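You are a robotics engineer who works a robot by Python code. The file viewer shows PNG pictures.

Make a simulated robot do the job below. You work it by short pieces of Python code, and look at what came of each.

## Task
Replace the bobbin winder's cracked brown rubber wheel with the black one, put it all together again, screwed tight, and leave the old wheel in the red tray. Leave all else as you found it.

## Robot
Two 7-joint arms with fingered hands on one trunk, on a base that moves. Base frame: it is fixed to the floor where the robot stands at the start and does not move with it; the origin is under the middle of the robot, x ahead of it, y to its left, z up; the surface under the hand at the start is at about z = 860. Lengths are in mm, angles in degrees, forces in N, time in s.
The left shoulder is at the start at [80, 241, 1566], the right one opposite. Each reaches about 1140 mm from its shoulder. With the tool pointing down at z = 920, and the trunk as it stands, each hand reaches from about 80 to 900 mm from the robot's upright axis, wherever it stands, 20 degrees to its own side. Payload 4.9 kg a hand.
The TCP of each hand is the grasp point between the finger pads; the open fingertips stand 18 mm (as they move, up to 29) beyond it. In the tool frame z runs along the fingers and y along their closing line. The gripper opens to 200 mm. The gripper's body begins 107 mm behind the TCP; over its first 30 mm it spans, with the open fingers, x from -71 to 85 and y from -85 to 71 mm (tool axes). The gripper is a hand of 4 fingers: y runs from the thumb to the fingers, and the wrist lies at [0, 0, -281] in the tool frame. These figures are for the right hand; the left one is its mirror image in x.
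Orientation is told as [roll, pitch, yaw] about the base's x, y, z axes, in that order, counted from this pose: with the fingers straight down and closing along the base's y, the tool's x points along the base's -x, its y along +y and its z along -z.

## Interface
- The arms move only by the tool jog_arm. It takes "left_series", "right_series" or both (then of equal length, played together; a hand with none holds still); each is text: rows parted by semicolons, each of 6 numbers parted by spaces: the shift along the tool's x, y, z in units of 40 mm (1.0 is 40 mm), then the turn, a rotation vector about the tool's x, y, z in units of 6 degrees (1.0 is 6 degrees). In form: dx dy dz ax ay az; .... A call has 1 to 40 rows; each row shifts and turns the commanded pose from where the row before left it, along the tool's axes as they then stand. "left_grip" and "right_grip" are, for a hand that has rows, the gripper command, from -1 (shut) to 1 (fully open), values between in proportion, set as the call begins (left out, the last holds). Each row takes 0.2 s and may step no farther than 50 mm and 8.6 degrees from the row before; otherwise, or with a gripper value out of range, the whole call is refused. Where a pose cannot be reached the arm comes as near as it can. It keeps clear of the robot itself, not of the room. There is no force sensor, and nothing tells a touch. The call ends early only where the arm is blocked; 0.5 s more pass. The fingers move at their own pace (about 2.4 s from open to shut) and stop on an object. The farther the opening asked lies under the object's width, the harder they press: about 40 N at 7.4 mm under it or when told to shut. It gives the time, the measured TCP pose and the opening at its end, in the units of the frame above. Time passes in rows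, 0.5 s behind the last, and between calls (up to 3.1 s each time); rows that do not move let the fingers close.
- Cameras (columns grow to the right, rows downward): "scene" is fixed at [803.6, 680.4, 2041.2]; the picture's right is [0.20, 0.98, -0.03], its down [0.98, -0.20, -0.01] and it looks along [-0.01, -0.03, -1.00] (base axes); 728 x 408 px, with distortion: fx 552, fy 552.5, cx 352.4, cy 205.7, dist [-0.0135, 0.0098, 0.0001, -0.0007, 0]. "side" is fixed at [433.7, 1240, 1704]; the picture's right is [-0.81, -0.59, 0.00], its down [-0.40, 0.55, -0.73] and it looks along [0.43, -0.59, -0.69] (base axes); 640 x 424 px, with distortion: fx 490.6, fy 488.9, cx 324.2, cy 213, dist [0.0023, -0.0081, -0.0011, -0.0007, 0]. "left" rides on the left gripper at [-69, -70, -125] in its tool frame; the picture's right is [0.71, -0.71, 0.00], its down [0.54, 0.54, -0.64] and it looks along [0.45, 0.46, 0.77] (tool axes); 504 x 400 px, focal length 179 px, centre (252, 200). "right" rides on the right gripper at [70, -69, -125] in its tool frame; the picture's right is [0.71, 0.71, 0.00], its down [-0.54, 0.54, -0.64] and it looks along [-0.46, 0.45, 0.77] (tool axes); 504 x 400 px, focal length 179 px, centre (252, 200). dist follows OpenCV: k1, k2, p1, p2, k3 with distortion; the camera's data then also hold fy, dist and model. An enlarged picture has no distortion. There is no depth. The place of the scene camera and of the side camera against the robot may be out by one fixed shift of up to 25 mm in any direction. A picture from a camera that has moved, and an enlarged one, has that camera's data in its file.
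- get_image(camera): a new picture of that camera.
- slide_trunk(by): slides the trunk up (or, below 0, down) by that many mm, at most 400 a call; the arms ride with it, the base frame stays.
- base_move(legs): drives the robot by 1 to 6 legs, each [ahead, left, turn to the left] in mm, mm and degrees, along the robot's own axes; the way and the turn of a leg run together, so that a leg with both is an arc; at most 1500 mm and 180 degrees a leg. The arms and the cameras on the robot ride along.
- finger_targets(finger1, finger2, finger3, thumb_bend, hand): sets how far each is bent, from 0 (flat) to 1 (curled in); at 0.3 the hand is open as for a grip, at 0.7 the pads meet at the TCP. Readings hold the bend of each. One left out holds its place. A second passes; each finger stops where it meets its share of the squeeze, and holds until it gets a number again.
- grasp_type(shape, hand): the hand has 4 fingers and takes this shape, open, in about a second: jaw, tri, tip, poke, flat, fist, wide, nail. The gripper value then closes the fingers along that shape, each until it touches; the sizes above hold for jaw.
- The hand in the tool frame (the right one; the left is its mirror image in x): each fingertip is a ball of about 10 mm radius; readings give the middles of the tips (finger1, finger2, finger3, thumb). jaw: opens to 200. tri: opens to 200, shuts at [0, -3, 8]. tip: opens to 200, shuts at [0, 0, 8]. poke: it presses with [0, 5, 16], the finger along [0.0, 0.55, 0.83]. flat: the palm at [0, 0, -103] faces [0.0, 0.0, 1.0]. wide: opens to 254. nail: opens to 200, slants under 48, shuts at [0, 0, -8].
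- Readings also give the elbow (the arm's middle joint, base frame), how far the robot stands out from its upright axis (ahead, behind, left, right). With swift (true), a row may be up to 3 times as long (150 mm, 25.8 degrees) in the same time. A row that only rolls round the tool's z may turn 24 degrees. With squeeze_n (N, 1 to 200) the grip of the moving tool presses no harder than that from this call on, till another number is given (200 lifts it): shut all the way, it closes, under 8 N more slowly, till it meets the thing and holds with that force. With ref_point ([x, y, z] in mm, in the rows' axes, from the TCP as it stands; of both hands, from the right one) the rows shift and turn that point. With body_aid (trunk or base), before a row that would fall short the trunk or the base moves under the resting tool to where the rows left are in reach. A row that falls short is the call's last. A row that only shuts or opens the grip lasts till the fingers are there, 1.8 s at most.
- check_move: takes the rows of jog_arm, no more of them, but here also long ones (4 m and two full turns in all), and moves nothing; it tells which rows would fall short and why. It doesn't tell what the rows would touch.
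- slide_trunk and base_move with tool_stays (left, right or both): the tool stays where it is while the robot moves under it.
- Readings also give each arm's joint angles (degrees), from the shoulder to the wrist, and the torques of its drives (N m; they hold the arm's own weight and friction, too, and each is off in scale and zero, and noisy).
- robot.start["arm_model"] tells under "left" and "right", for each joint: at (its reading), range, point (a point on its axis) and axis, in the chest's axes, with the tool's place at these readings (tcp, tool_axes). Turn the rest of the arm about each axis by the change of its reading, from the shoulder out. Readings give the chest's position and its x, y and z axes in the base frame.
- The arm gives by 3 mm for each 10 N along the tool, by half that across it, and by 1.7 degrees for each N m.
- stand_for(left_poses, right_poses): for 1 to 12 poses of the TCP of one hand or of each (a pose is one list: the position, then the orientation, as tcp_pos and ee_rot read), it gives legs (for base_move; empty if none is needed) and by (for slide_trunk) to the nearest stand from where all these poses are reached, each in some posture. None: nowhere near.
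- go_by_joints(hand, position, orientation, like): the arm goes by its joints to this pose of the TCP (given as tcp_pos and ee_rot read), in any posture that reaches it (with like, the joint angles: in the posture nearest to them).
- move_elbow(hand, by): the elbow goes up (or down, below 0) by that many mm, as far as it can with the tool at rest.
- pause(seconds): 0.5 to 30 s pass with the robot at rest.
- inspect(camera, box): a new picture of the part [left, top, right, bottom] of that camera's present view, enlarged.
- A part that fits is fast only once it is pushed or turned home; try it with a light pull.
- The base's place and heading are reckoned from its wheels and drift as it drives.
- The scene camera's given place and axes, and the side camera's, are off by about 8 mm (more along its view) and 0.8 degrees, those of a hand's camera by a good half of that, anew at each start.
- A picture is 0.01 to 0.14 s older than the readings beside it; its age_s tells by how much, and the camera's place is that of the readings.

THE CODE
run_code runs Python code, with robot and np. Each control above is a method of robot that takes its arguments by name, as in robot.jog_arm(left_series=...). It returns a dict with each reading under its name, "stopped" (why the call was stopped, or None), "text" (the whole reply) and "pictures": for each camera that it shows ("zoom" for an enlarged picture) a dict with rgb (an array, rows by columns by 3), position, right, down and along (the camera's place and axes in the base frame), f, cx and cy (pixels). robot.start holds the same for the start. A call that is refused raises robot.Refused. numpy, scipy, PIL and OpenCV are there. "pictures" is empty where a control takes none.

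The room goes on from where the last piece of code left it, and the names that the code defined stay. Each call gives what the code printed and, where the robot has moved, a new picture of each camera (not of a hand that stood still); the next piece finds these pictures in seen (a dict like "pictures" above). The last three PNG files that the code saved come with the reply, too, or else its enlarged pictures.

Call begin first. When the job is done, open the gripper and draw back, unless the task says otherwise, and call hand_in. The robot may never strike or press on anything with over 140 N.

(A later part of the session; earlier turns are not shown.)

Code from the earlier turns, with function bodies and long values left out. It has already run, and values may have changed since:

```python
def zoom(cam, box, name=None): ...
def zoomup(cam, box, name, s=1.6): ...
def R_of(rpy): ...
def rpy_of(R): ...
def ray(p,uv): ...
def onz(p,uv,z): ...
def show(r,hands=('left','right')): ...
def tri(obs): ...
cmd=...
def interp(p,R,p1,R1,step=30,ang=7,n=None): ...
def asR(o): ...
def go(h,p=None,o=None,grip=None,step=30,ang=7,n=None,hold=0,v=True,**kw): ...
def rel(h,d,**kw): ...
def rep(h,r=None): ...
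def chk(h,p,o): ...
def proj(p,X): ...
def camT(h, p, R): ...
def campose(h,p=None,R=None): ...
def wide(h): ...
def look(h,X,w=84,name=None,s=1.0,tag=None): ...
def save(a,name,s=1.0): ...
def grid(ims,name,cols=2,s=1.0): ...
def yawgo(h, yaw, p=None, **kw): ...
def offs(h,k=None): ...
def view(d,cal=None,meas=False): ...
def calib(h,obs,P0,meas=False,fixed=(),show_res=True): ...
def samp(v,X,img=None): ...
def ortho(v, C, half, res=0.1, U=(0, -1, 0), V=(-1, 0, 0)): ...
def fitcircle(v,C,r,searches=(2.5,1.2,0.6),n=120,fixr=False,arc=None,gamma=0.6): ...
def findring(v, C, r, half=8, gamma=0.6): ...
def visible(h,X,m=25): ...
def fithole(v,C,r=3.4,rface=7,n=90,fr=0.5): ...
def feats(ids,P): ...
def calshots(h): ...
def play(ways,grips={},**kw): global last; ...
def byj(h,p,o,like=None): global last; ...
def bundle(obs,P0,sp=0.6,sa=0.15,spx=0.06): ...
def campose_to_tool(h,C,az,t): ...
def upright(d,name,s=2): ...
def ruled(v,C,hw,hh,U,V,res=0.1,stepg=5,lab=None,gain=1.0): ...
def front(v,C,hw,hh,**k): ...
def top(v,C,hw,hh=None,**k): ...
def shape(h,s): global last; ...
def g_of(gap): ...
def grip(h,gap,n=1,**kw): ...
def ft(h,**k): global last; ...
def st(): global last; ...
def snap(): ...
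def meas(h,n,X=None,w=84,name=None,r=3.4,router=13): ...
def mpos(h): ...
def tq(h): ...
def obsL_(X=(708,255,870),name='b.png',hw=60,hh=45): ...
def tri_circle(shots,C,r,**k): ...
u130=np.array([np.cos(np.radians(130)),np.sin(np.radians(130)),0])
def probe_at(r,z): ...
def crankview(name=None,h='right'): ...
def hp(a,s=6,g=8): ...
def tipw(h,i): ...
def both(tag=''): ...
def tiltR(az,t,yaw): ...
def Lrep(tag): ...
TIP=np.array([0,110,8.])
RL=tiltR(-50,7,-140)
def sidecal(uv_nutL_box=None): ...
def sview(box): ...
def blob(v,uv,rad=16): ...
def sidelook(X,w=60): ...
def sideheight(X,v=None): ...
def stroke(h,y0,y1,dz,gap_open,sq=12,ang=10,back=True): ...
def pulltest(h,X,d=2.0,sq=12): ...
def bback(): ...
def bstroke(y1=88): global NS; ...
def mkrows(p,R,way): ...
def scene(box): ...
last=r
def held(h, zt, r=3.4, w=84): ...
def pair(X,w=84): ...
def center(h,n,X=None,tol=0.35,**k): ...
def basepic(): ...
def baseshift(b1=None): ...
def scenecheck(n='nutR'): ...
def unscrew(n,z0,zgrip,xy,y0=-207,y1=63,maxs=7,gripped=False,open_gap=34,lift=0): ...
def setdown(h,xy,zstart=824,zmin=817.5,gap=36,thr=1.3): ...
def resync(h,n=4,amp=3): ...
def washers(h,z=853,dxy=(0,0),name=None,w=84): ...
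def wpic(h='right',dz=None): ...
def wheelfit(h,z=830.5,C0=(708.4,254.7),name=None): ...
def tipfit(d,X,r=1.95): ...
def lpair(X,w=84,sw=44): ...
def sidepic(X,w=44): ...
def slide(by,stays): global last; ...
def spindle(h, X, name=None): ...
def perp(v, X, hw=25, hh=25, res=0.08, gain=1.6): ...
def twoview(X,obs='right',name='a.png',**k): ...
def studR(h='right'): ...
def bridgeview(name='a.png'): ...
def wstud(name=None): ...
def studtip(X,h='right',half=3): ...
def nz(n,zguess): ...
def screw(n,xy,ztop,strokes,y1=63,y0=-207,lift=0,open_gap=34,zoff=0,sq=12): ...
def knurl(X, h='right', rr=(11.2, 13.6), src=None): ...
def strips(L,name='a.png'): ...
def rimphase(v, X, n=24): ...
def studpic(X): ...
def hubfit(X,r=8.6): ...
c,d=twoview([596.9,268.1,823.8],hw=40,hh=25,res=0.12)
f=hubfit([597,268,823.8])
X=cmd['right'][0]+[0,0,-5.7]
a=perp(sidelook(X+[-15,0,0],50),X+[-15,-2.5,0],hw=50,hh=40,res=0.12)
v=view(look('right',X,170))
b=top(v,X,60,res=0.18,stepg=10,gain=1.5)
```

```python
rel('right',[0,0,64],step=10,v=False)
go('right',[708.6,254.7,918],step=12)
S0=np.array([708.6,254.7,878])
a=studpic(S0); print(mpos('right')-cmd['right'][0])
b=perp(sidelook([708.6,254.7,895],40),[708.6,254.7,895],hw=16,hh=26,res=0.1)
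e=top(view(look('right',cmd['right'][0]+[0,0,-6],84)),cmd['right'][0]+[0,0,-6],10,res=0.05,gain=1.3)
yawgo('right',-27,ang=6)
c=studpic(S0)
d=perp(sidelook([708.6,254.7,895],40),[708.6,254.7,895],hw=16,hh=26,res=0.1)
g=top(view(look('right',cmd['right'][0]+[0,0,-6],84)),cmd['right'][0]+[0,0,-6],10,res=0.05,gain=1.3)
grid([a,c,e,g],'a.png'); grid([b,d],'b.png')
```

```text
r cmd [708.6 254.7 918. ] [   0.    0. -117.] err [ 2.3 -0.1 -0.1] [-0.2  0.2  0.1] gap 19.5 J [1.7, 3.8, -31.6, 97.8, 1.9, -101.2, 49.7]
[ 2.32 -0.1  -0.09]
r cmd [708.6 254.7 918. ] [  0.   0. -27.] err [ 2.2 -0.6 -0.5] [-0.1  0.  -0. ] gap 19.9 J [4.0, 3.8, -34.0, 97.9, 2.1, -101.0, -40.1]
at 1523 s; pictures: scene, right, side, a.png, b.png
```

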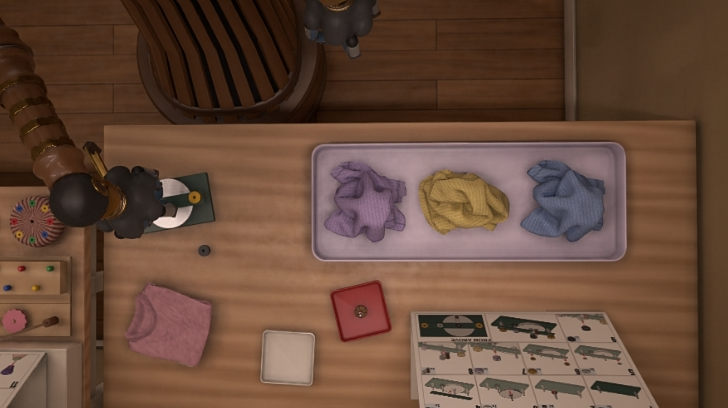

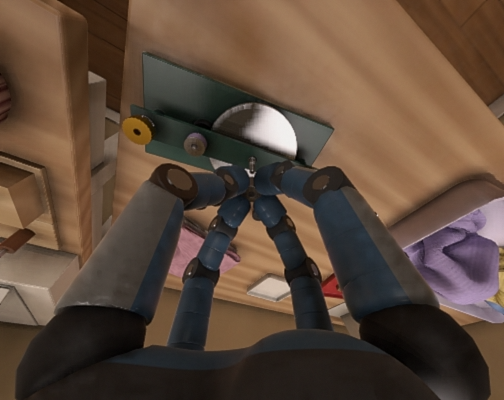

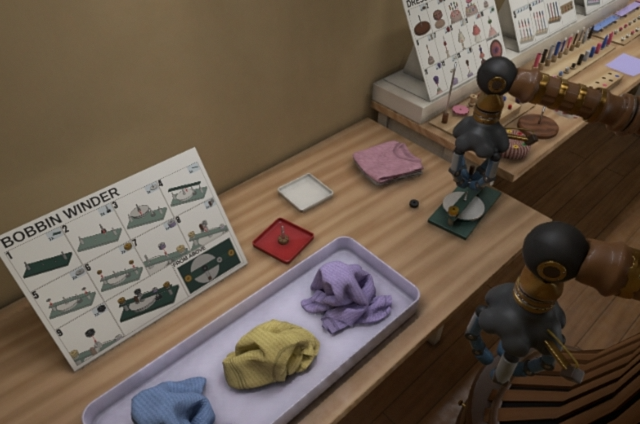

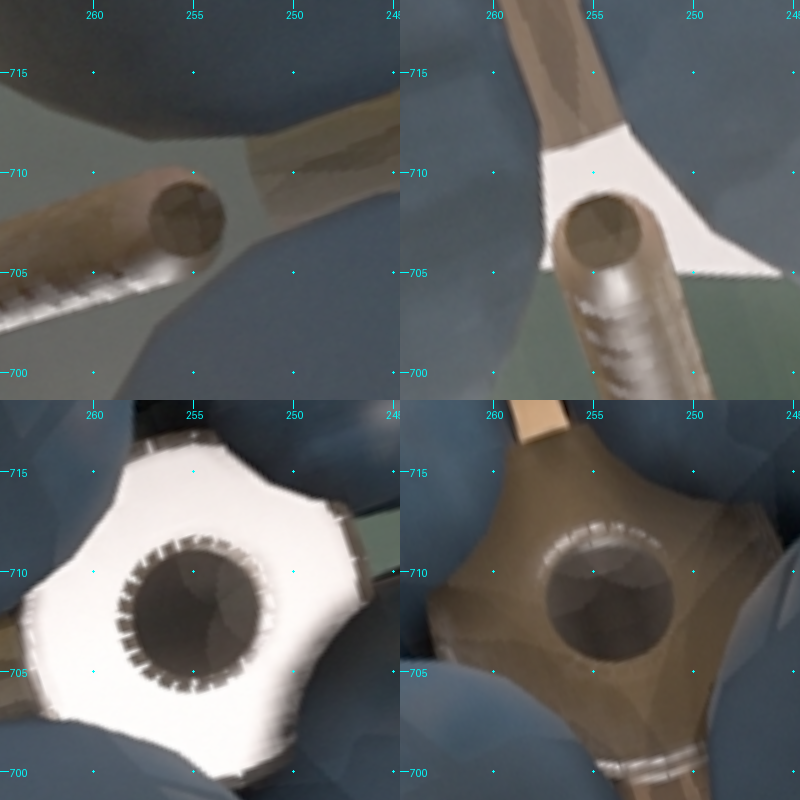

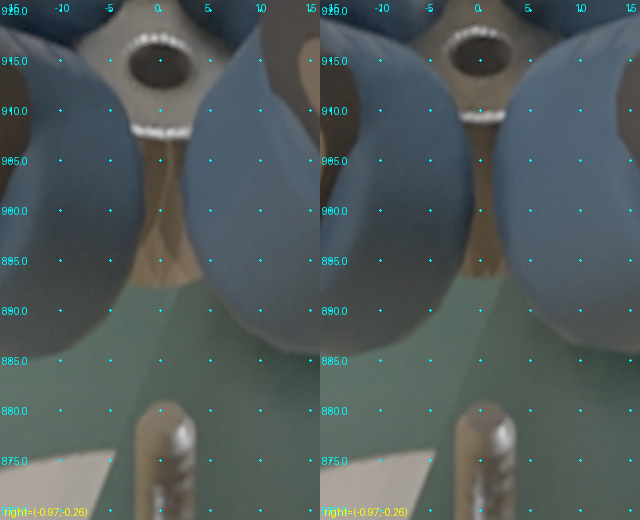

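```python
xy=[708.2,255.0]
yawgo('right',-95,xy+[916],ang=6)
a=studpic(S0); e=top(view(look('right',cmd['right'][0]+[0,0,-4.5],84)),cmd['right'][0]+[0,0,-4.5],10,res=0.05,gain=1.3)
go('right',xy+[902],step=4,v=False); t0=np.array(tq('right')); ims=[a,e]
for z in [899,897,895,892,888,884,880,876,874]:
    go('right',xy+[z],v=False,step=2); dq=(np.array(tq('right'))-t0).round(1)
    print(z,dq,mpos('right'),last['right_finger_gap'])
    if z in (892,874): ims.append(top(view(look('right',cmd['right'][0]+[0,0,-4.5],84)),cmd['right'][0]+[0,0,-4.5],10,res=0.05,gain=1.3))
    if dq[3]<-1.5: break
grid(ims,'a.png')
s=sidelook([700,250,865],60); save(s['rgb'],'b.png')
```

```text
r cmd [708.2 255.  916. ] [  0.   0. -95.] err [2.5 0.6 1.4] [ 0.2 -0.  -0.2] gap 19.9 J [0.6, 3.6, -30.1, 97.7, 2.0, -100.6, 27.6]
899 [ 0.4 -0.2 -0.2 -0.3 -0.1  0.2  0. ] [710.8 254.1 899.4] 19.8
897 [ 0.2 -0.2 -0.1  0.1 -0.1  0.2 -0. ] [710.1 254.8 897.5] 19.8
895 [ 0.1 -0.4  0.  -1.1 -0.2  0.6  0. ] [709.2 253.6 896.4] 19.8
892 [ 0.1 -0.2 -0.6  0.6  0.1  0.6 -0. ] [710.5 255.8 891.9] 19.9
888 [-0.1 -0.  -0.7  0.6  0.2  0.7 -0. ] [710.1 255.  887.7] 19.7
884 [ 0.1 -0.4  0.   0.  -0.   0.3  0. ] [710.2 255.  884.4] 20.1
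880 [ 0.4 -0.6 -0.1 -0.3 -0.1  0.1 -0. ] [710.1 256.  878.6] 19.7
876 [ 0.6 -0.5 -0.1  0.2 -0.2 -0.  -0. ] [709.1 255.3 875.6] 19.7
874 [ 0.4  0.3 -0.1 -0.2 -0.2 -0.   0. ] [709.6 254.4 873.9] 19.7
at 1533 s; pictures: scene, right, side, a.png, b.png
```

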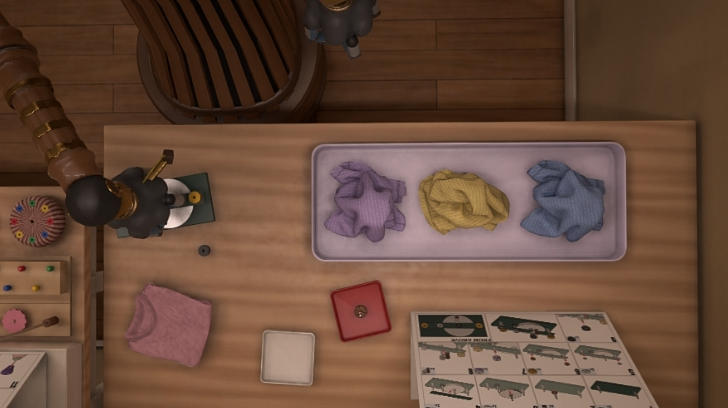

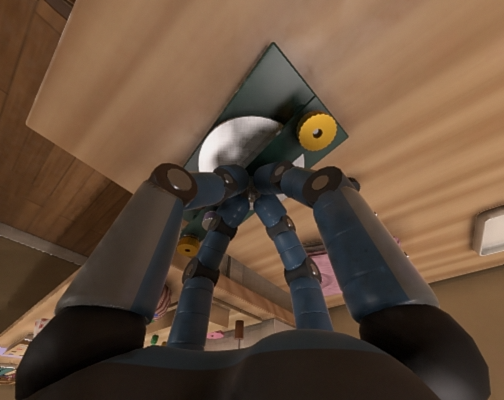

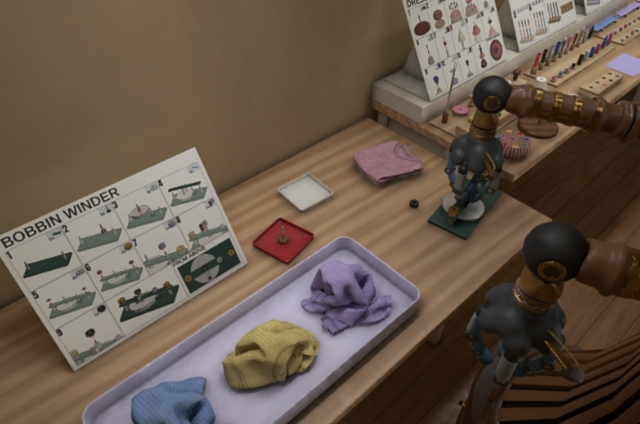

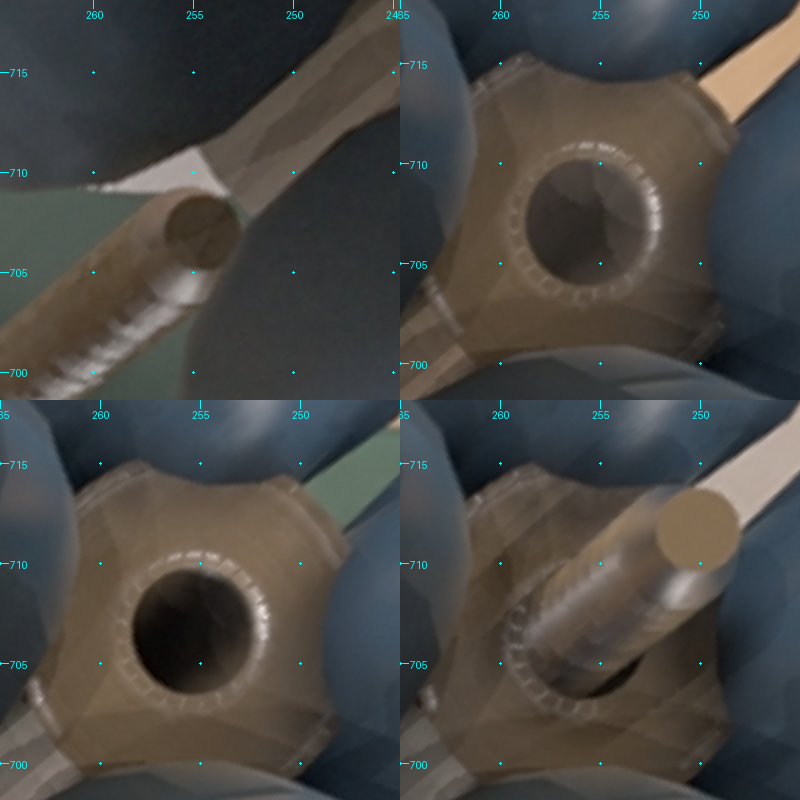

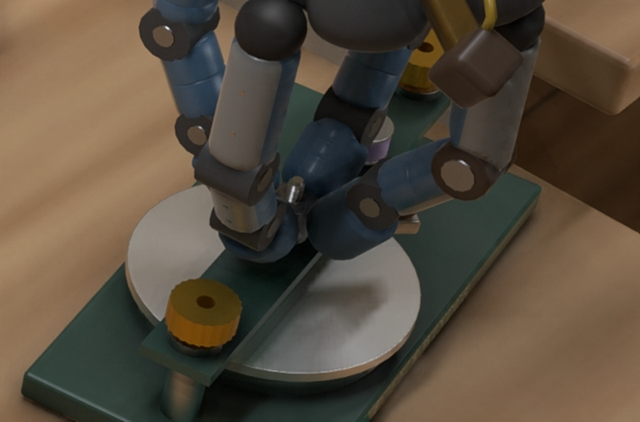

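```python
for z in [872.5,871.5,870.5,869.7]:
    go('right',xy+[z],v=False,step=2); dq=(np.array(tq('right'))-t0).round(1)
    print(z,dq,mpos('right'),last['right_finger_gap'])
    if dq[3]<-1.5: break
rel('right',[0,0,0.7],v=False)
grip('right',28,2)
rel('right',[0,0,42],step=6,v=False)
a=crankview()
yawgo('right',-95,[825.7,304.4,912],step=20,grip=g_of(38))
go('right',[825.7,304.4,828],step=15)
resync('right',n=4,amp=2)
b=perp(sidelook([700,250,865],44),[708.5,254.7,866.5],hw=45,hh=30,res=0.1)
save(b,'b.png')
v=view(look('right',[825.7,304.4,815.7],84)); C=findring(v,[825.7,304.4,815.7],12.4,half=4); f=fitcircle(v,C,12.4,searches=(1,0.6)); print(f)
grid([a,top(v,[825.7,304.4,815.7],20,res=0.08,gain=1.8)],'a.png')
```

```text
872.5 [ 0.4 -0.1  0.  -1.  -0.2  0.1  0. ] [710.8 254.2 871.7] 19.7
871.5 [ 0.3 -0.2  0.2 -0.8 -0.2 -0.1  0. ] [710.8 254.2 871.3] 19.7
870.5 [ 0.4 -0.9 -0.3 -2.2 -0.2  0.2  0. ] [710.1 254.  870.6] 20.6
r gap 28.7 [0.65, 0.65, 0.65, 0.64] [[23.7, 0.1, 7.1], [-0.9, 22.8, 7.8], [-23.4, 0.3, 7.1], [0.5, -22.9, 7.4]]
r cmd [825.7 304.4 912. ] [  0.   0. -95.] err [1.3 1.5 1. ] [ 0.   0.2 -0.1] gap 37.8 J [-6.1, 22.3, -32.8, 75.2, 11.9, -94.2, 35.3]
r cmd [825.7 304.4 828. ] [  0.   0. -95.] err [ 2.   0.1 -1.5] [-0.1  0.2 -0.1] gap 37.8 J [-8.9, 23.8, -32.4, 60.8, 12.6, -81.5, 34.7]
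resync [ 1.32 -0.51 -0.74] [0.47 0.43 0.41] rot [-0.02  0.1  -0.1 ]
{'C': array([824.66, 305.68, 815.7 ]), 'r': np.float64(12.348750216147675), 'uv': array([252.88, 192.36]), 'mad': 0.12124112546391874, 'n': 120}
at 1544 s; pictures: scene, right, side, b.png, a.png
```

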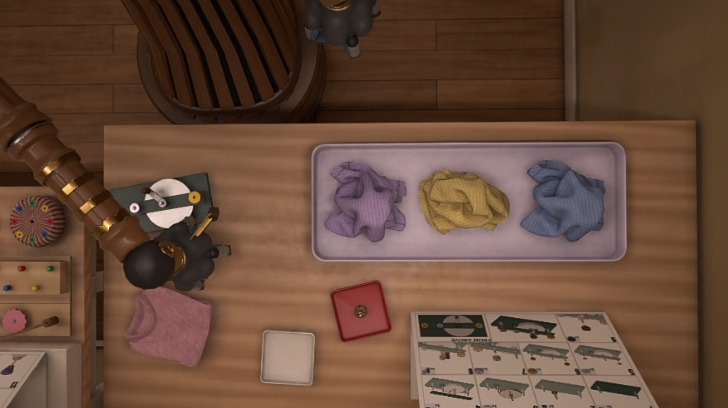

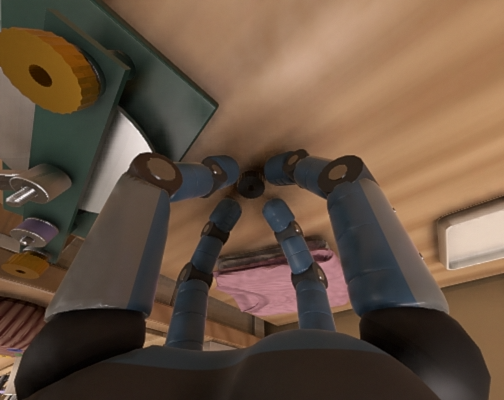

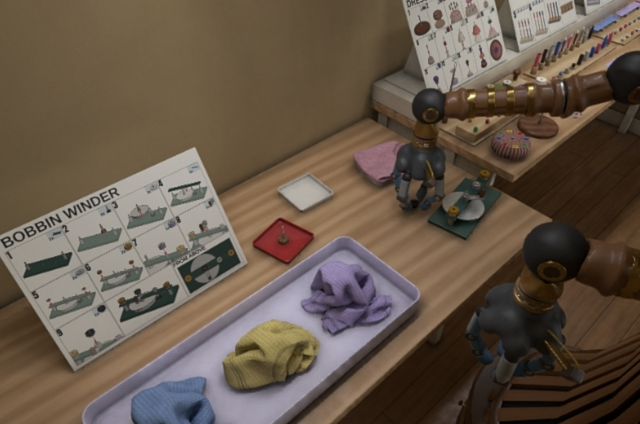

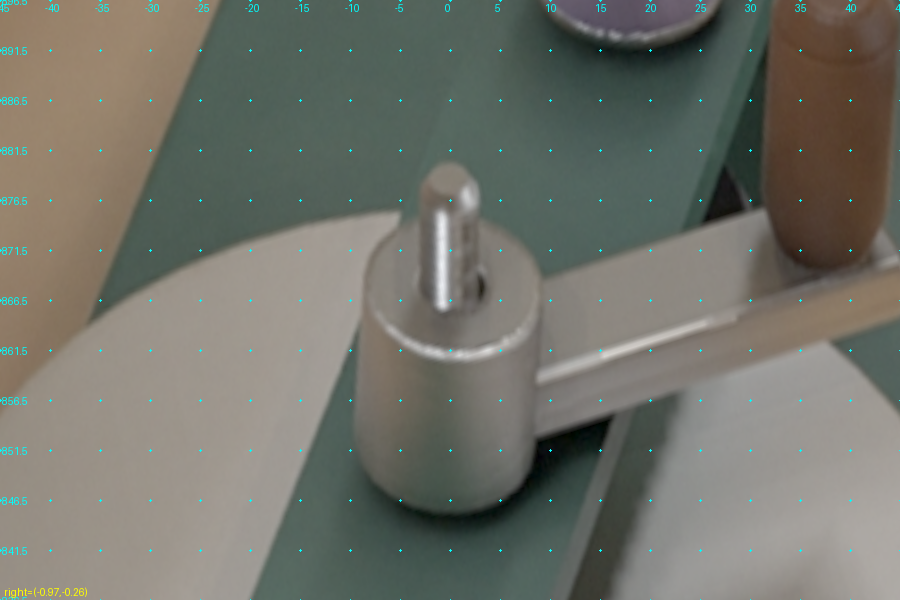

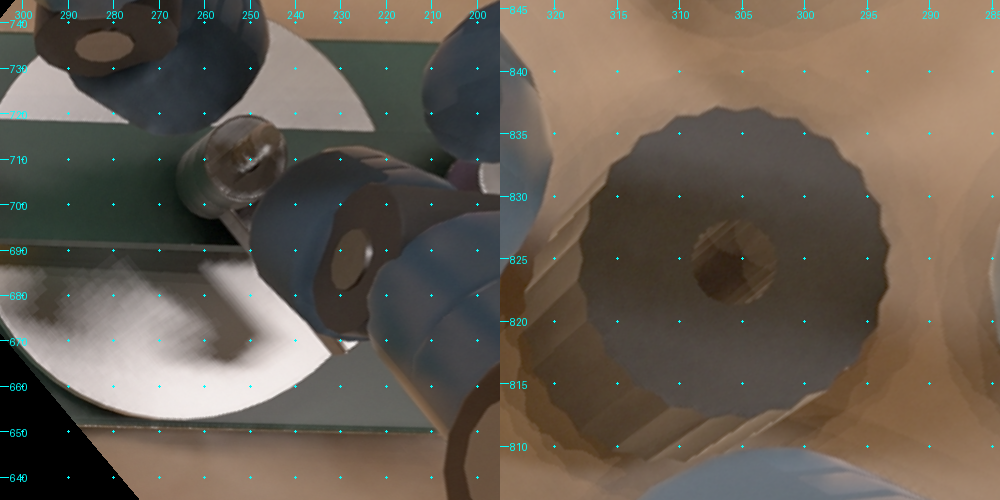

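```python
go('right',[824.7,305.6,820.0],step=3)
grip('right',17,3,squeeze_n=12)
rel('right',[0,0,14],step=4)
X=cmd['right'][0]+[0,0,-4]
a,b=twoview(X,hw=22,hh=22,res=0.1,gain=2.2)
rel('right',[0,0,86],step=20,v=False)
go('right',[708.6,254.7,920],step=20)
c=studpic(S0); X=cmd['right'][0]+[0,0,-4]; e=top(view(look('right',X,84)),X,10,res=0.05,gain=2.2)
yawgo('right',-27,ang=8)
d=studpic(S0); g=top(view(look('right',X,84)),X,10,res=0.05,gain=2.2)
h=perp(sidelook([708.6,254.7,897],40),[708.6,254.7,897],hw=16,hh=28,res=0.1,gain=2.0)
grid([c,d,e,g],'b.png'); save(h,'c.png')
```

```text
r cmd [824.7 305.6 820. ] [  0.   0. -95.] err [ 0.1 -0.2 -0.4] [ 0.   0.1 -0.1] gap 38.1 J [-9.3, 23.6, -32.3, 60.0, 12.6, -80.5, 34.8]
r gap 21.2 [0.67, 0.66, 0.67, 0.66] [[18.8, 0.0, 7.1], [0.7, 19.7, 7.4], [-18.8, -0.3, 7.3], [-0.3, -17.1, 7.1]]
r cmd [824.7 305.6 834. ] [  0.   0. -95.] err [-0.7 -0.2 -0.1] [ 0.   0.1 -0.1] gap 21.2 J [-8.7, 23.1, -32.2, 62.8, 12.2, -82.7, 34.8]
r cmd [708.6 254.7 920. ] [  0.   0. -95.] err [-0.4  0.7 -0.3] [-0.  -0.1 -0.1] gap 20.9 J [2.6, 3.5, -32.5, 98.4, 2.0, -101.2, 27.8]
r cmd [708.6 254.7 920. ] [  0.   0. -27.] err [-0.7  1.7  0.7] [0.  0.1 0.1] gap 20.8 J [4.4, 3.6, -34.3, 98.4, 2.2, -101.3, -40.2]
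at 1553 s; pictures: scene, right, side, a.png, b.png, c.png
```

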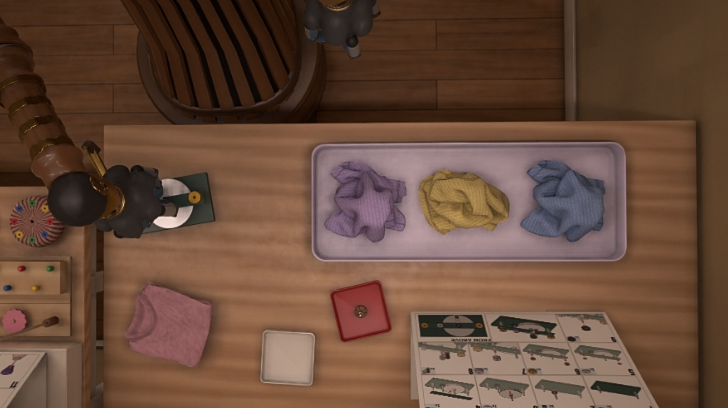

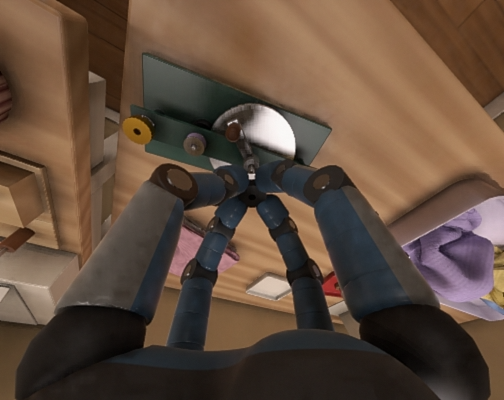

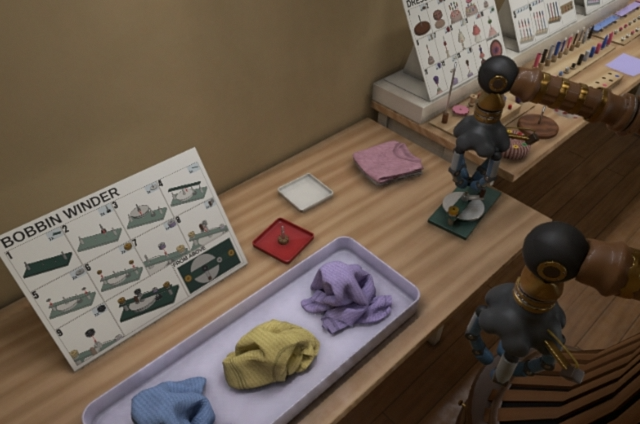

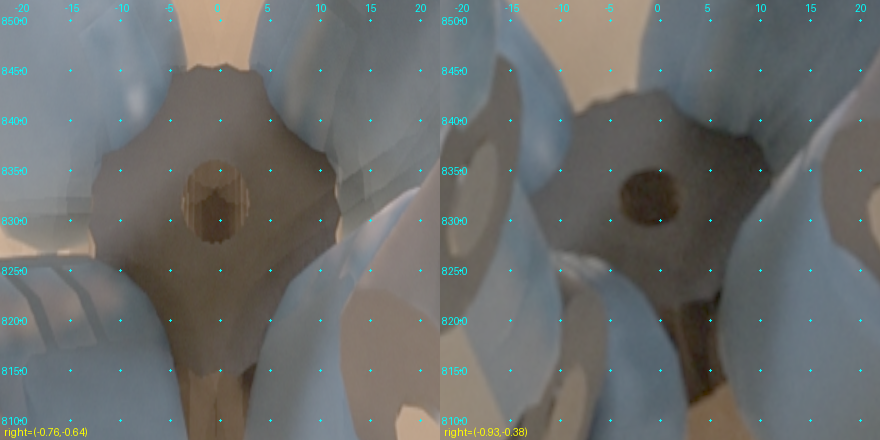

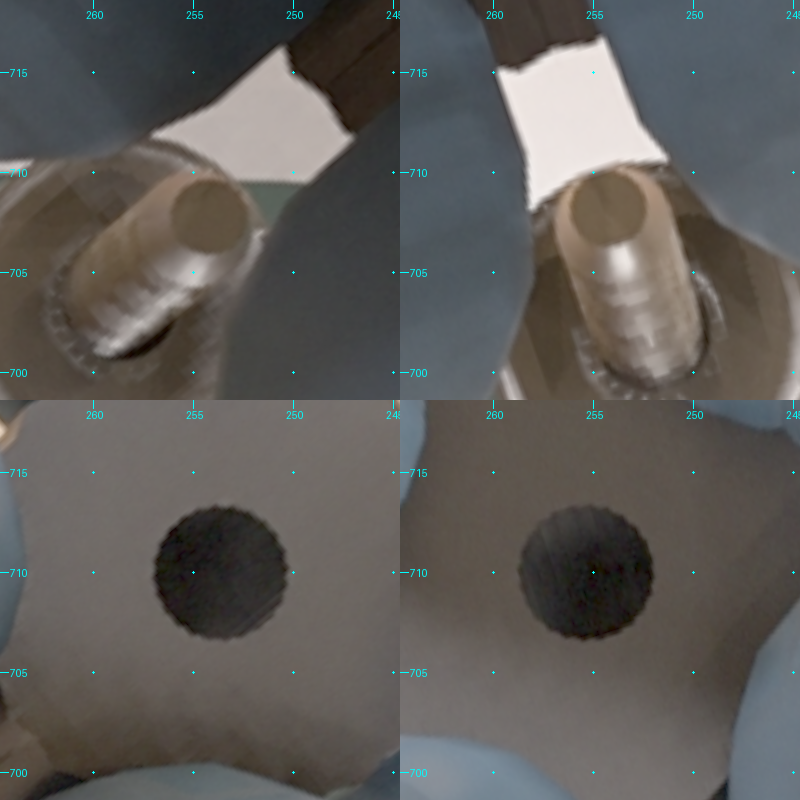

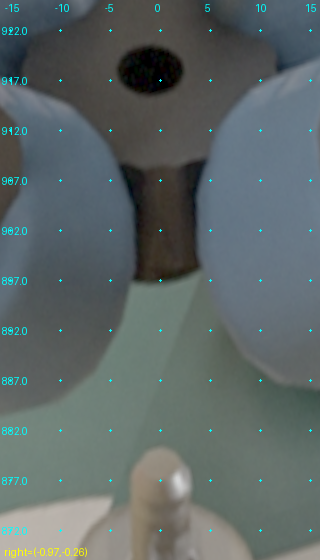

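```python
xy=[707.4,254.2]
yawgo('right',-95,xy+[918],ang=8)
c=studpic(S0); X=cmd['right'][0]+[0,0,-2.5]; e=top(view(look('right',X,84)),X,10,res=0.05,gain=2.2)
go('right',xy+[900],step=4,v=False); t0=np.array(tq('right')); ims=[c,e]
for z in [897,895,893,891.5,890,889,888,887.2]:
    go('right',xy+[z],v=False,step=2); dq=(np.array(tq('right'))-t0).round(1)
    print(z,dq,mpos('right'),last['right_finger_gap'])
    if dq[3]<-1.4: break
ims+=list(twoview([708.5,254.7,885.9],hw=20,hh=20,res=0.1,gain=2.2))
grid(ims,'a.png')
s=sidelook([700,250,875],60); save(s['rgb'],'b.png')
```

```text
r cmd [707.4 254.2 918. ] [  0.   0. -95.] err [ 0.1 -0.3  0.2] [-0.1  0.3  0.2] gap 20.8 J [1.0, 3.4, -30.7, 98.1, 1.7, -101.2, 27.3]
897 [ 0.4  0.1 -0.  -0.   0.1 -0.   0. ] [707.8 254.  896.4] 20.8
895 [ 0.1 -0.1 -0.4 -0.   0.1 -0.1 -0. ] [707.7 255.2 894. ] 21.0
893 [ 0.1 -0.1  0.  -1.1  0.  -0.1  0. ] [707.1 255.7 894.8] 20.9
891.5 [ 0.6 -0.1  0.5 -0.5 -0.2 -0.2  0. ] [707.7 255.2 892.3] 20.9
890 [ 0.4 -0.1 -0.  -0.7 -0.2 -0.2  0.1] [706.6 254.7 891.3] 20.9
889 [ 0.3  1.5  0.1 -0.4 -0.3  0.1  0.1] [708.1 255.1 888.5] 20.2
888 [ 1.3  0.6  1.1 -0.3 -0.6 -0.3  0. ] [706.3 255.4 888.3] 20.2
887.2 [ 0.1  0.5 -0.1 -1.6 -0.2 -0.   0.1] [706.3 255.5 888.2] 20.2
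at 1561 s; pictures: scene, right, side, a.png, b.png
```

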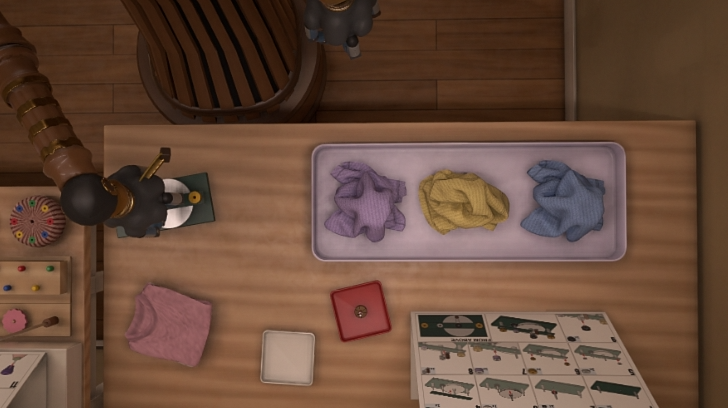

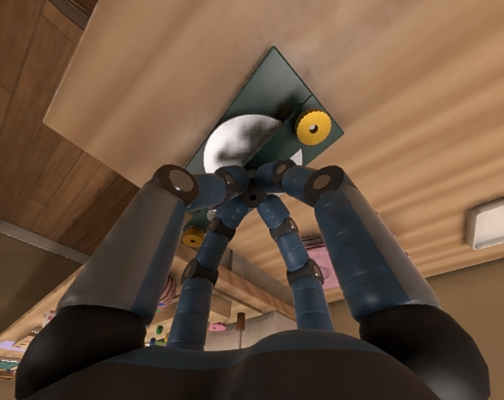

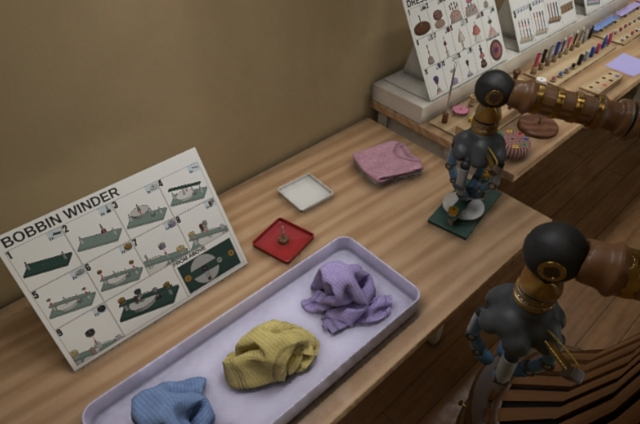

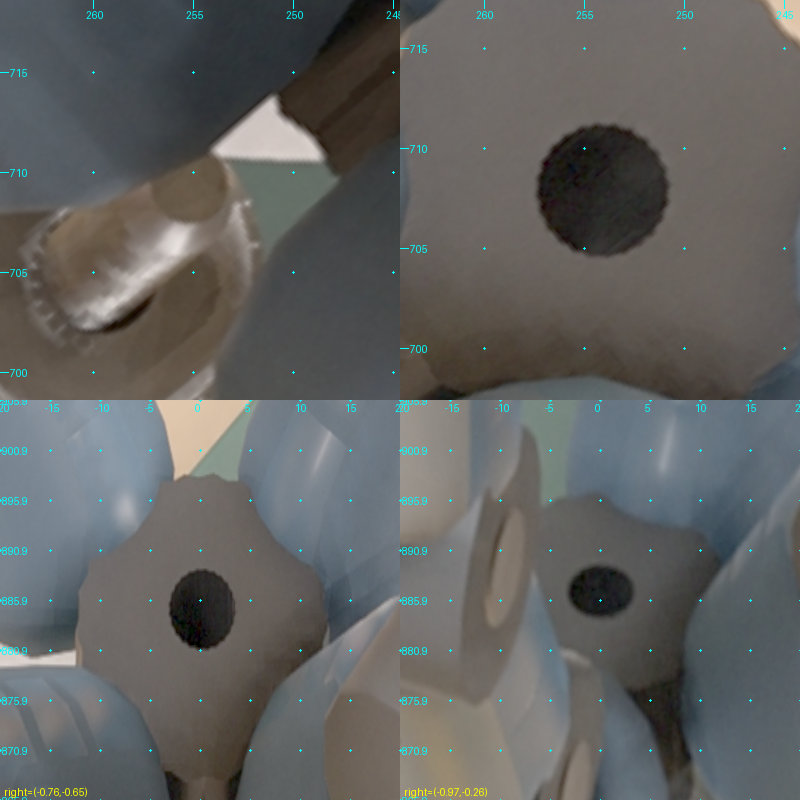

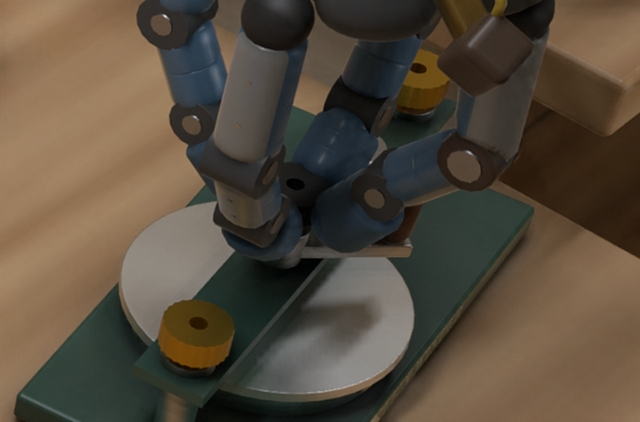

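```python
rel('right',[0.3,0,1.0],v=False)
grip('right',32,2)
rel('right',[0,0,40],step=6,v=False)
yawgo('right',88,[708.4,254.7,935],ang=8)
print(RL, tiltR(-50,7,-140), TIP, u130)
tips=np.array([[-110,0,8],[0,110,8],[110,0,8],[0,-110,8]])
for r,z in ((170,960),(170,865),(80,860),(45,856),(46.6,831)):
    p=probe_at(r,z); print(r,z,'tcp',p.round(0),'tips',(p+tips@RL.T).round(0).tolist(),'wrist',(p+RL@[0,0,-281]).round(0),'cam',(p+RL@[-69,-70,-125]).round(0))
print(cmd['left'], last['left_joint angles'])
print(chk('left',probe_at(170,960),RL))
a=crankview('a.png')
```

```text
r gap 31.2 [0.64, 0.64, 0.64, 0.64] [[24.4, 0.3, 8.7], [-0.1, 25.1, 8.0], [-25.4, 0.3, 8.3], [0.4, -24.8, 8.5]]
r cmd [708.4 254.7 935. ] [ 0.  0. 88.] err [-1.3  0.2 -0. ] [-0.1  0.  -0.1] gap 31.1 J [5.6, 3.7, -35.7, 100.3, 2.1, -103.2, -155.0]
[[ 0.77  0.64  0.08]
 [ 0.64 -0.76 -0.09]
 [-0.    0.12 -0.99]] [[ 0.77  0.64  0.08]
 [ 0.64 -0.76 -0.09]
 [-0.    0.12 -0.99]] [  0. 110.   8.] [-0.64  0.77  0.  ]
170 960 tcp [525. 468. 955.] tips [[441.0, 396.0, 947.0], [596.0, 383.0, 960.0], [610.0, 538.0, 947.0], [455.0, 551.0, 933.0]] wrist [ 503.  494. 1233.] cam [ 418.  488. 1070.]
170 865 tcp [525. 468. 860.] tips [[441.0, 396.0, 852.0], [596.0, 383.0, 865.0], [610.0, 538.0, 852.0], [455.0, 551.0, 838.0]] wrist [ 503.  494. 1138.] cam [418. 488. 975.]
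80 860 tcp [583. 399. 855.] tips [[499.0, 327.0, 847.0], [654.0, 314.0, 860.0], [668.0, 469.0, 847.0], [513.0, 482.0, 833.0]] wrist [ 561.  425. 1133.] cam [475. 419. 970.]
45 856 tcp [605. 372. 851.] tips [[522.0, 300.0, 843.0], [676.0, 287.0, 856.0], [690.0, 442.0, 843.0], [536.0, 455.0, 829.0]] wrist [ 583.  398. 1129.] cam [498. 392. 966.]
46.6 831 tcp [604. 373. 826.] tips [[521.0, 302.0, 818.0], [675.0, 289.0, 831.0], [689.0, 443.0, 818.0], [535.0, 456.0, 804.0]] wrist [ 582.  399. 1104.] cam [497. 394. 941.]
[array([450.01, 700.  , 930.01]), array([[ 0.98,  0.17, -0.  ],
       [ 0.17, -0.98, -0.  ],
       [-0.  ,  0.  , -1.  ]])] [1.8, -43.2, 22.8, 130.6, 15.3, -89.5, -91.5]
every row is in reach
left fingertips at the last pose, as now bent (base frame): [[510.0, 452.0, 947.0], [542.0, 450.0, 950.0], [544.0, 481.0, 947.0], [513.0, 485.0, 944.0]]
at 1570 s; pictures: scene, right, side, a.png
```

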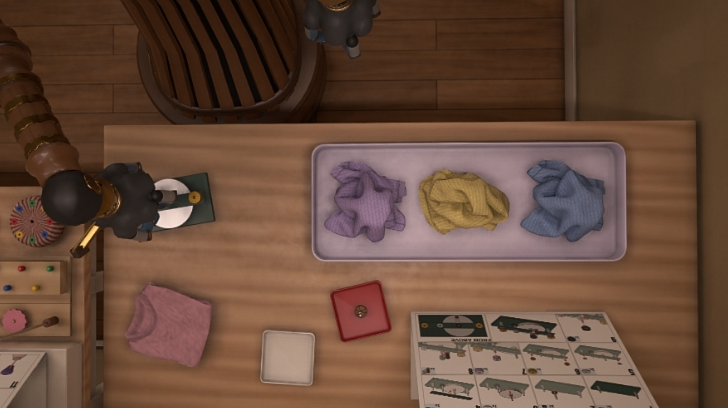

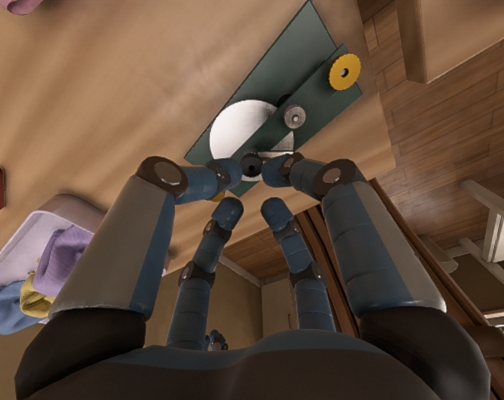

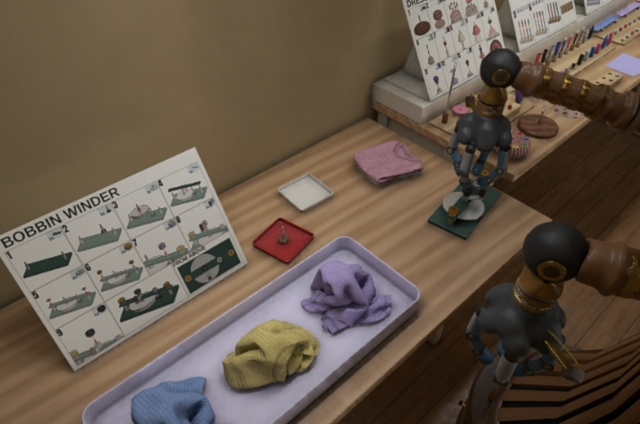

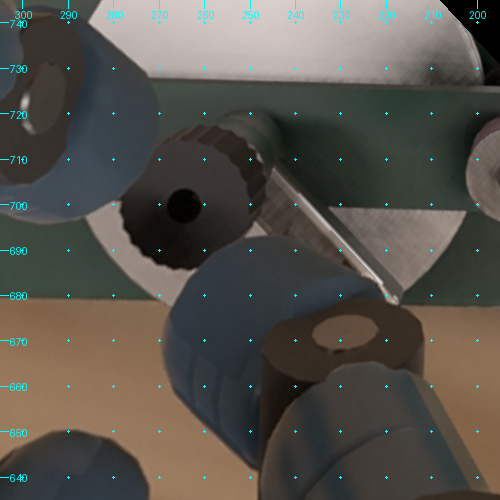

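```python
yawgo('right',40,[708.4,254.7,945],ang=8,v=False)
shape('right','tip'); go('right',grip=g_of(34),hold=2,v=False)
go('left',[470,600,965],step=25)
go('left',probe_at(170,960),RL,step=25,grip=1,hold=2)
go('left',probe_at(170,865),RL,step=20)
go('left',probe_at(80,860),RL,step=15)
Lrep('80')
s=sidelook([690,280,860],90); save(s['rgb'],'b.png')
```

```text
l cmd [470. 600. 965.] [   0.   -0. -170.] err [0.6 0.6 0.3] [ 0.2 -0.2 -0.1] gap 27.3 J [0.7, -42.5, 8.8, 137.6, 5.8, -95.3, -79.2]
l cmd [524.9 467.6 954.5] [   7.    0. -140.] err [ 2.   0.4 -0.7] [-0.1  0.2 -0.1] gap 196.8 J [8.4, -35.9, -11.1, 133.3, -1.7, -92.8, -42.4]
l cmd [524.9 467.6 859.5] [   7.    0. -140.] err [ 1.5  0.2 -0.9] [-0.1  0.3 -0.1] gap 199.6 J [7.8, -34.9, -9.4, 119.6, -0.5, -80.1, -42.8]
l cmd [582.8 398.6 854.5] [   7.    0. -140.] err [ 1.7 -0.6 -0.4] [ 0.   0.3 -0.1] gap 199.6 J [6.9, -24.9, -18.1, 112.6, -3.7, -83.1, -33.1]
80 tip [-0.5, 109.8, 8.3] [654.7 313.3 858.9] rot(tool) [ 0.2 -0.2  0.1] tq [12.28, 0.17, 0.04, -0.05]
at 1584 s; pictures: scene, right, left, side, b.png
```

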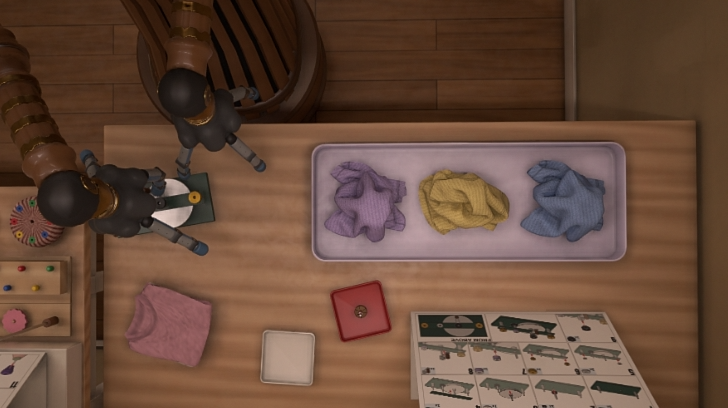

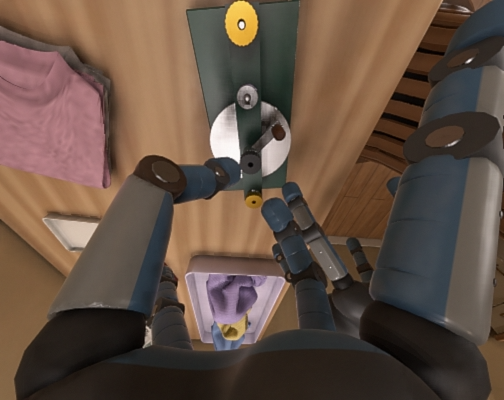

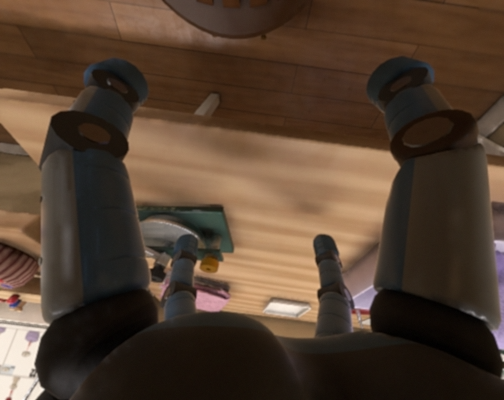

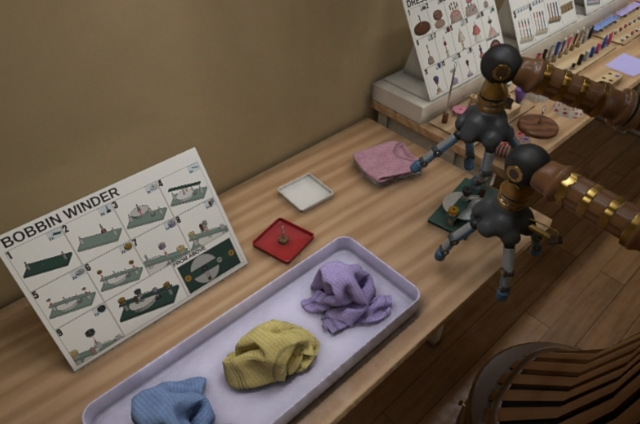

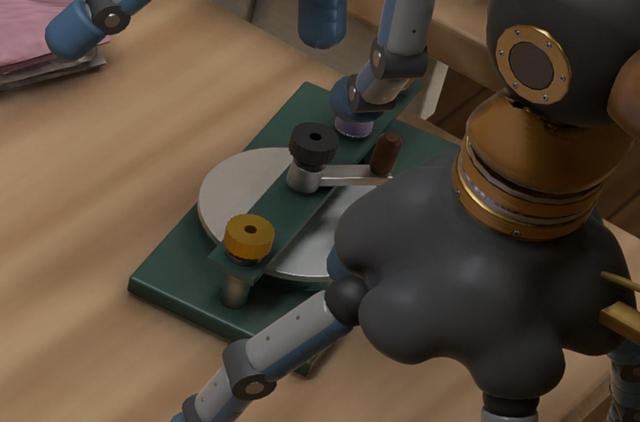

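```python
go('left',probe_at(45,856),RL,step=10,v=False); Lrep('45,856')
for z in (846,842,839,836,833.5,831):
    go('left',probe_at(46.6,z),RL,step=3,v=False); Lrep(z)
s=sidelook([690,270,860],70); save(s['rgb'],'b.png')
v=view(look('right',[690,270,845],130)); save(top(v,[690,265,835],60,res=0.16,stepg=10,gain=1.3),'a.png')
```

```text
45,856 tip [-0.5, 109.8, 8.3] [677.4 287.7 856.2] rot(tool) [ 0.2 -0.2  0.1] tq [12.17, 0.19, -0.13, -0.09]
846 tip [-0.5, 109.8, 8.3] [677.5 288.1 846.3] rot(tool) [ 0.1 -0.3  0.1] tq [11.96, 0.03, -0.08, -0.04]
842 tip [-0.5, 109.8, 8.3] [676.  287.4 841.6] rot(tool) [ 0.1 -0.3  0.1] tq [11.91, 0.22, 0.0, -0.07]
839 tip [-0.5, 109.8, 8.3] [676.1 287.2 839.2] rot(tool) [-0.1 -0.1 -0. ] tq [12.02, 0.02, -0.02, -0.01]
836 tip [-0.5, 109.8, 8.3] [677.2 287.2 838.8] rot(tool) [-0.5 -0.2  0.2] tq [10.35, -0.12, -0.27, -0.05]
833.5 tip [-0.5, 109.8, 8.3] [676.3 287.1 837.5] rot(tool) [-0.8 -0.1  0.2] tq [9.74, -0.19, -0.4, 0.1]
831 tip [-0.5, 109.8, 8.3] [676.3 287.4 837.4] rot(tool) [-1.5 -0.2  0.3] tq [8.87, -0.21, -0.34, -0.02]
at 1590 s; pictures: scene, left, side, b.png, a.png
```

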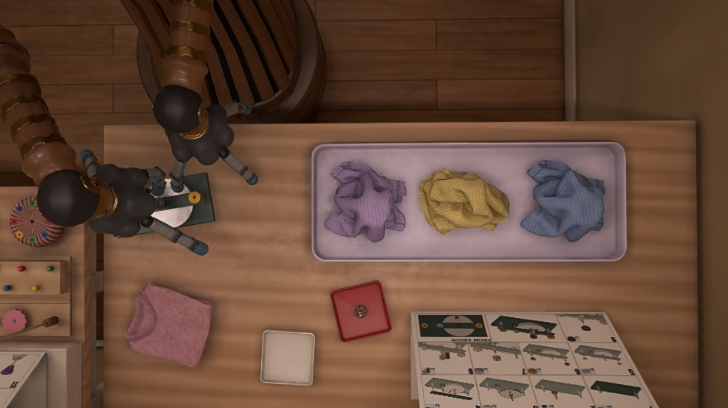

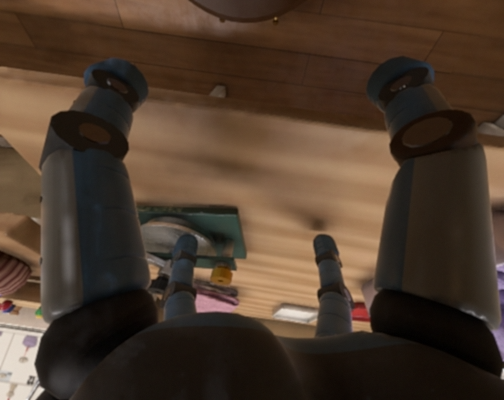

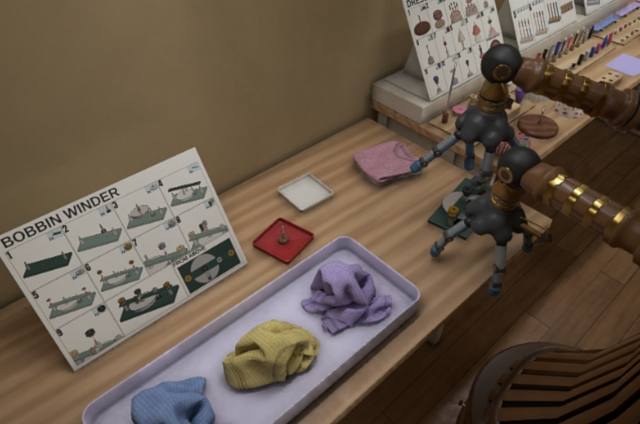

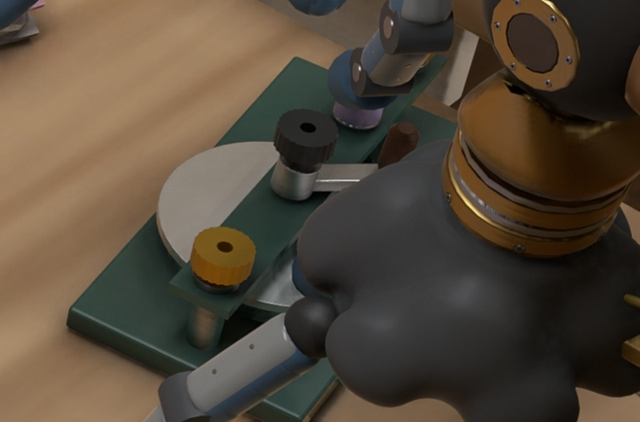

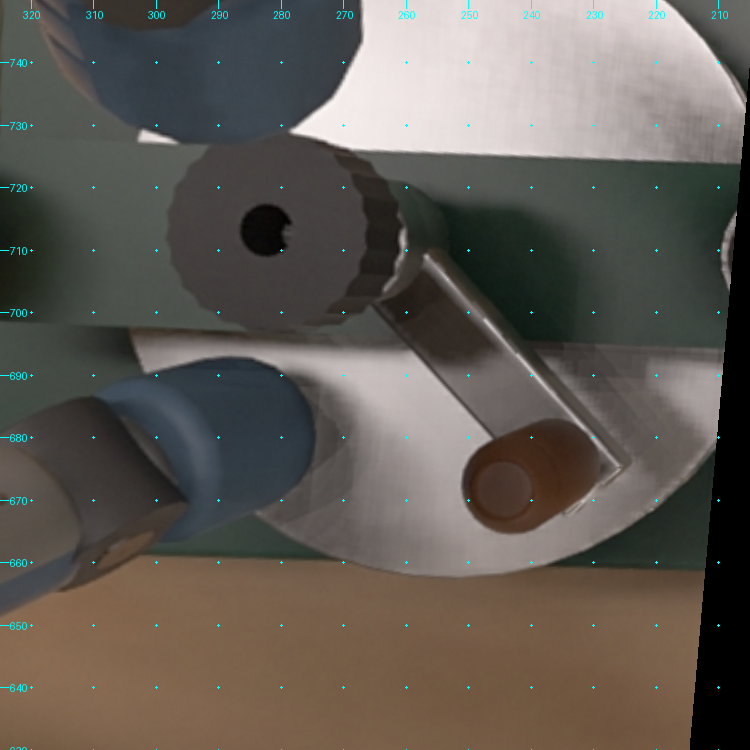

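```python
def bz(zg):
    v=sidelook([708.4,254.7,875],44); return sideheight([708.0,254.8,zg],v),v
Q,v=bz(886.6); print('start',Q); Zk=[Q[2]]
yawgo('right',88,[708.2,254.7,925],ang=8,v=False)
go('right',[708.2,254.7,897],step=7,v=False)
resync('right',n=4,amp=2)
X=np.array([708,254.7,885.9]); vv=view(look('right',X,84)); f=fithole(vv,findring(vv,X,12.4,half=4),3.3); print(f)
go('right',[f['C'][0],f['C'][1],889.3],step=3)
vv=view(look('right',X,84)); f=fithole(vv,findring(vv,X,12.4,half=4),3.3); print(f)
twoview(X,hw=30,hh=22,res=0.1,gain=2.0)
```

```text
start [708.34 254.89 886.77]
resync [-0.35 -1.21  1.02] [0.21 0.37 0.35] rot [0.26 0.14 0.  ]
{'C': array([709.16, 253.75, 885.9 ]), 'r': np.float64(3.365671258206827), 'uv': array([249.74, 189.8 ]), 'mad': 0.025671204912713463, 'n': 90}
r cmd [709.2 253.7 889.3] [ 0.  0. 88.] err [-1.6  0.5  1.1] [0.2 0.2 0. ] gap 34.4 J [10.5, 3.5, -40.6, 94.4, 2.5, -97.0, -155.1]
{'C': array([710.11, 253.49, 885.9 ]), 'r': np.float64(3.368638623044721), 'uv': array([247.79, 189.55]), 'mad': 0.027679521791533768, 'n': 90}
at 1596 s; pictures: scene, right, side, a.png
```

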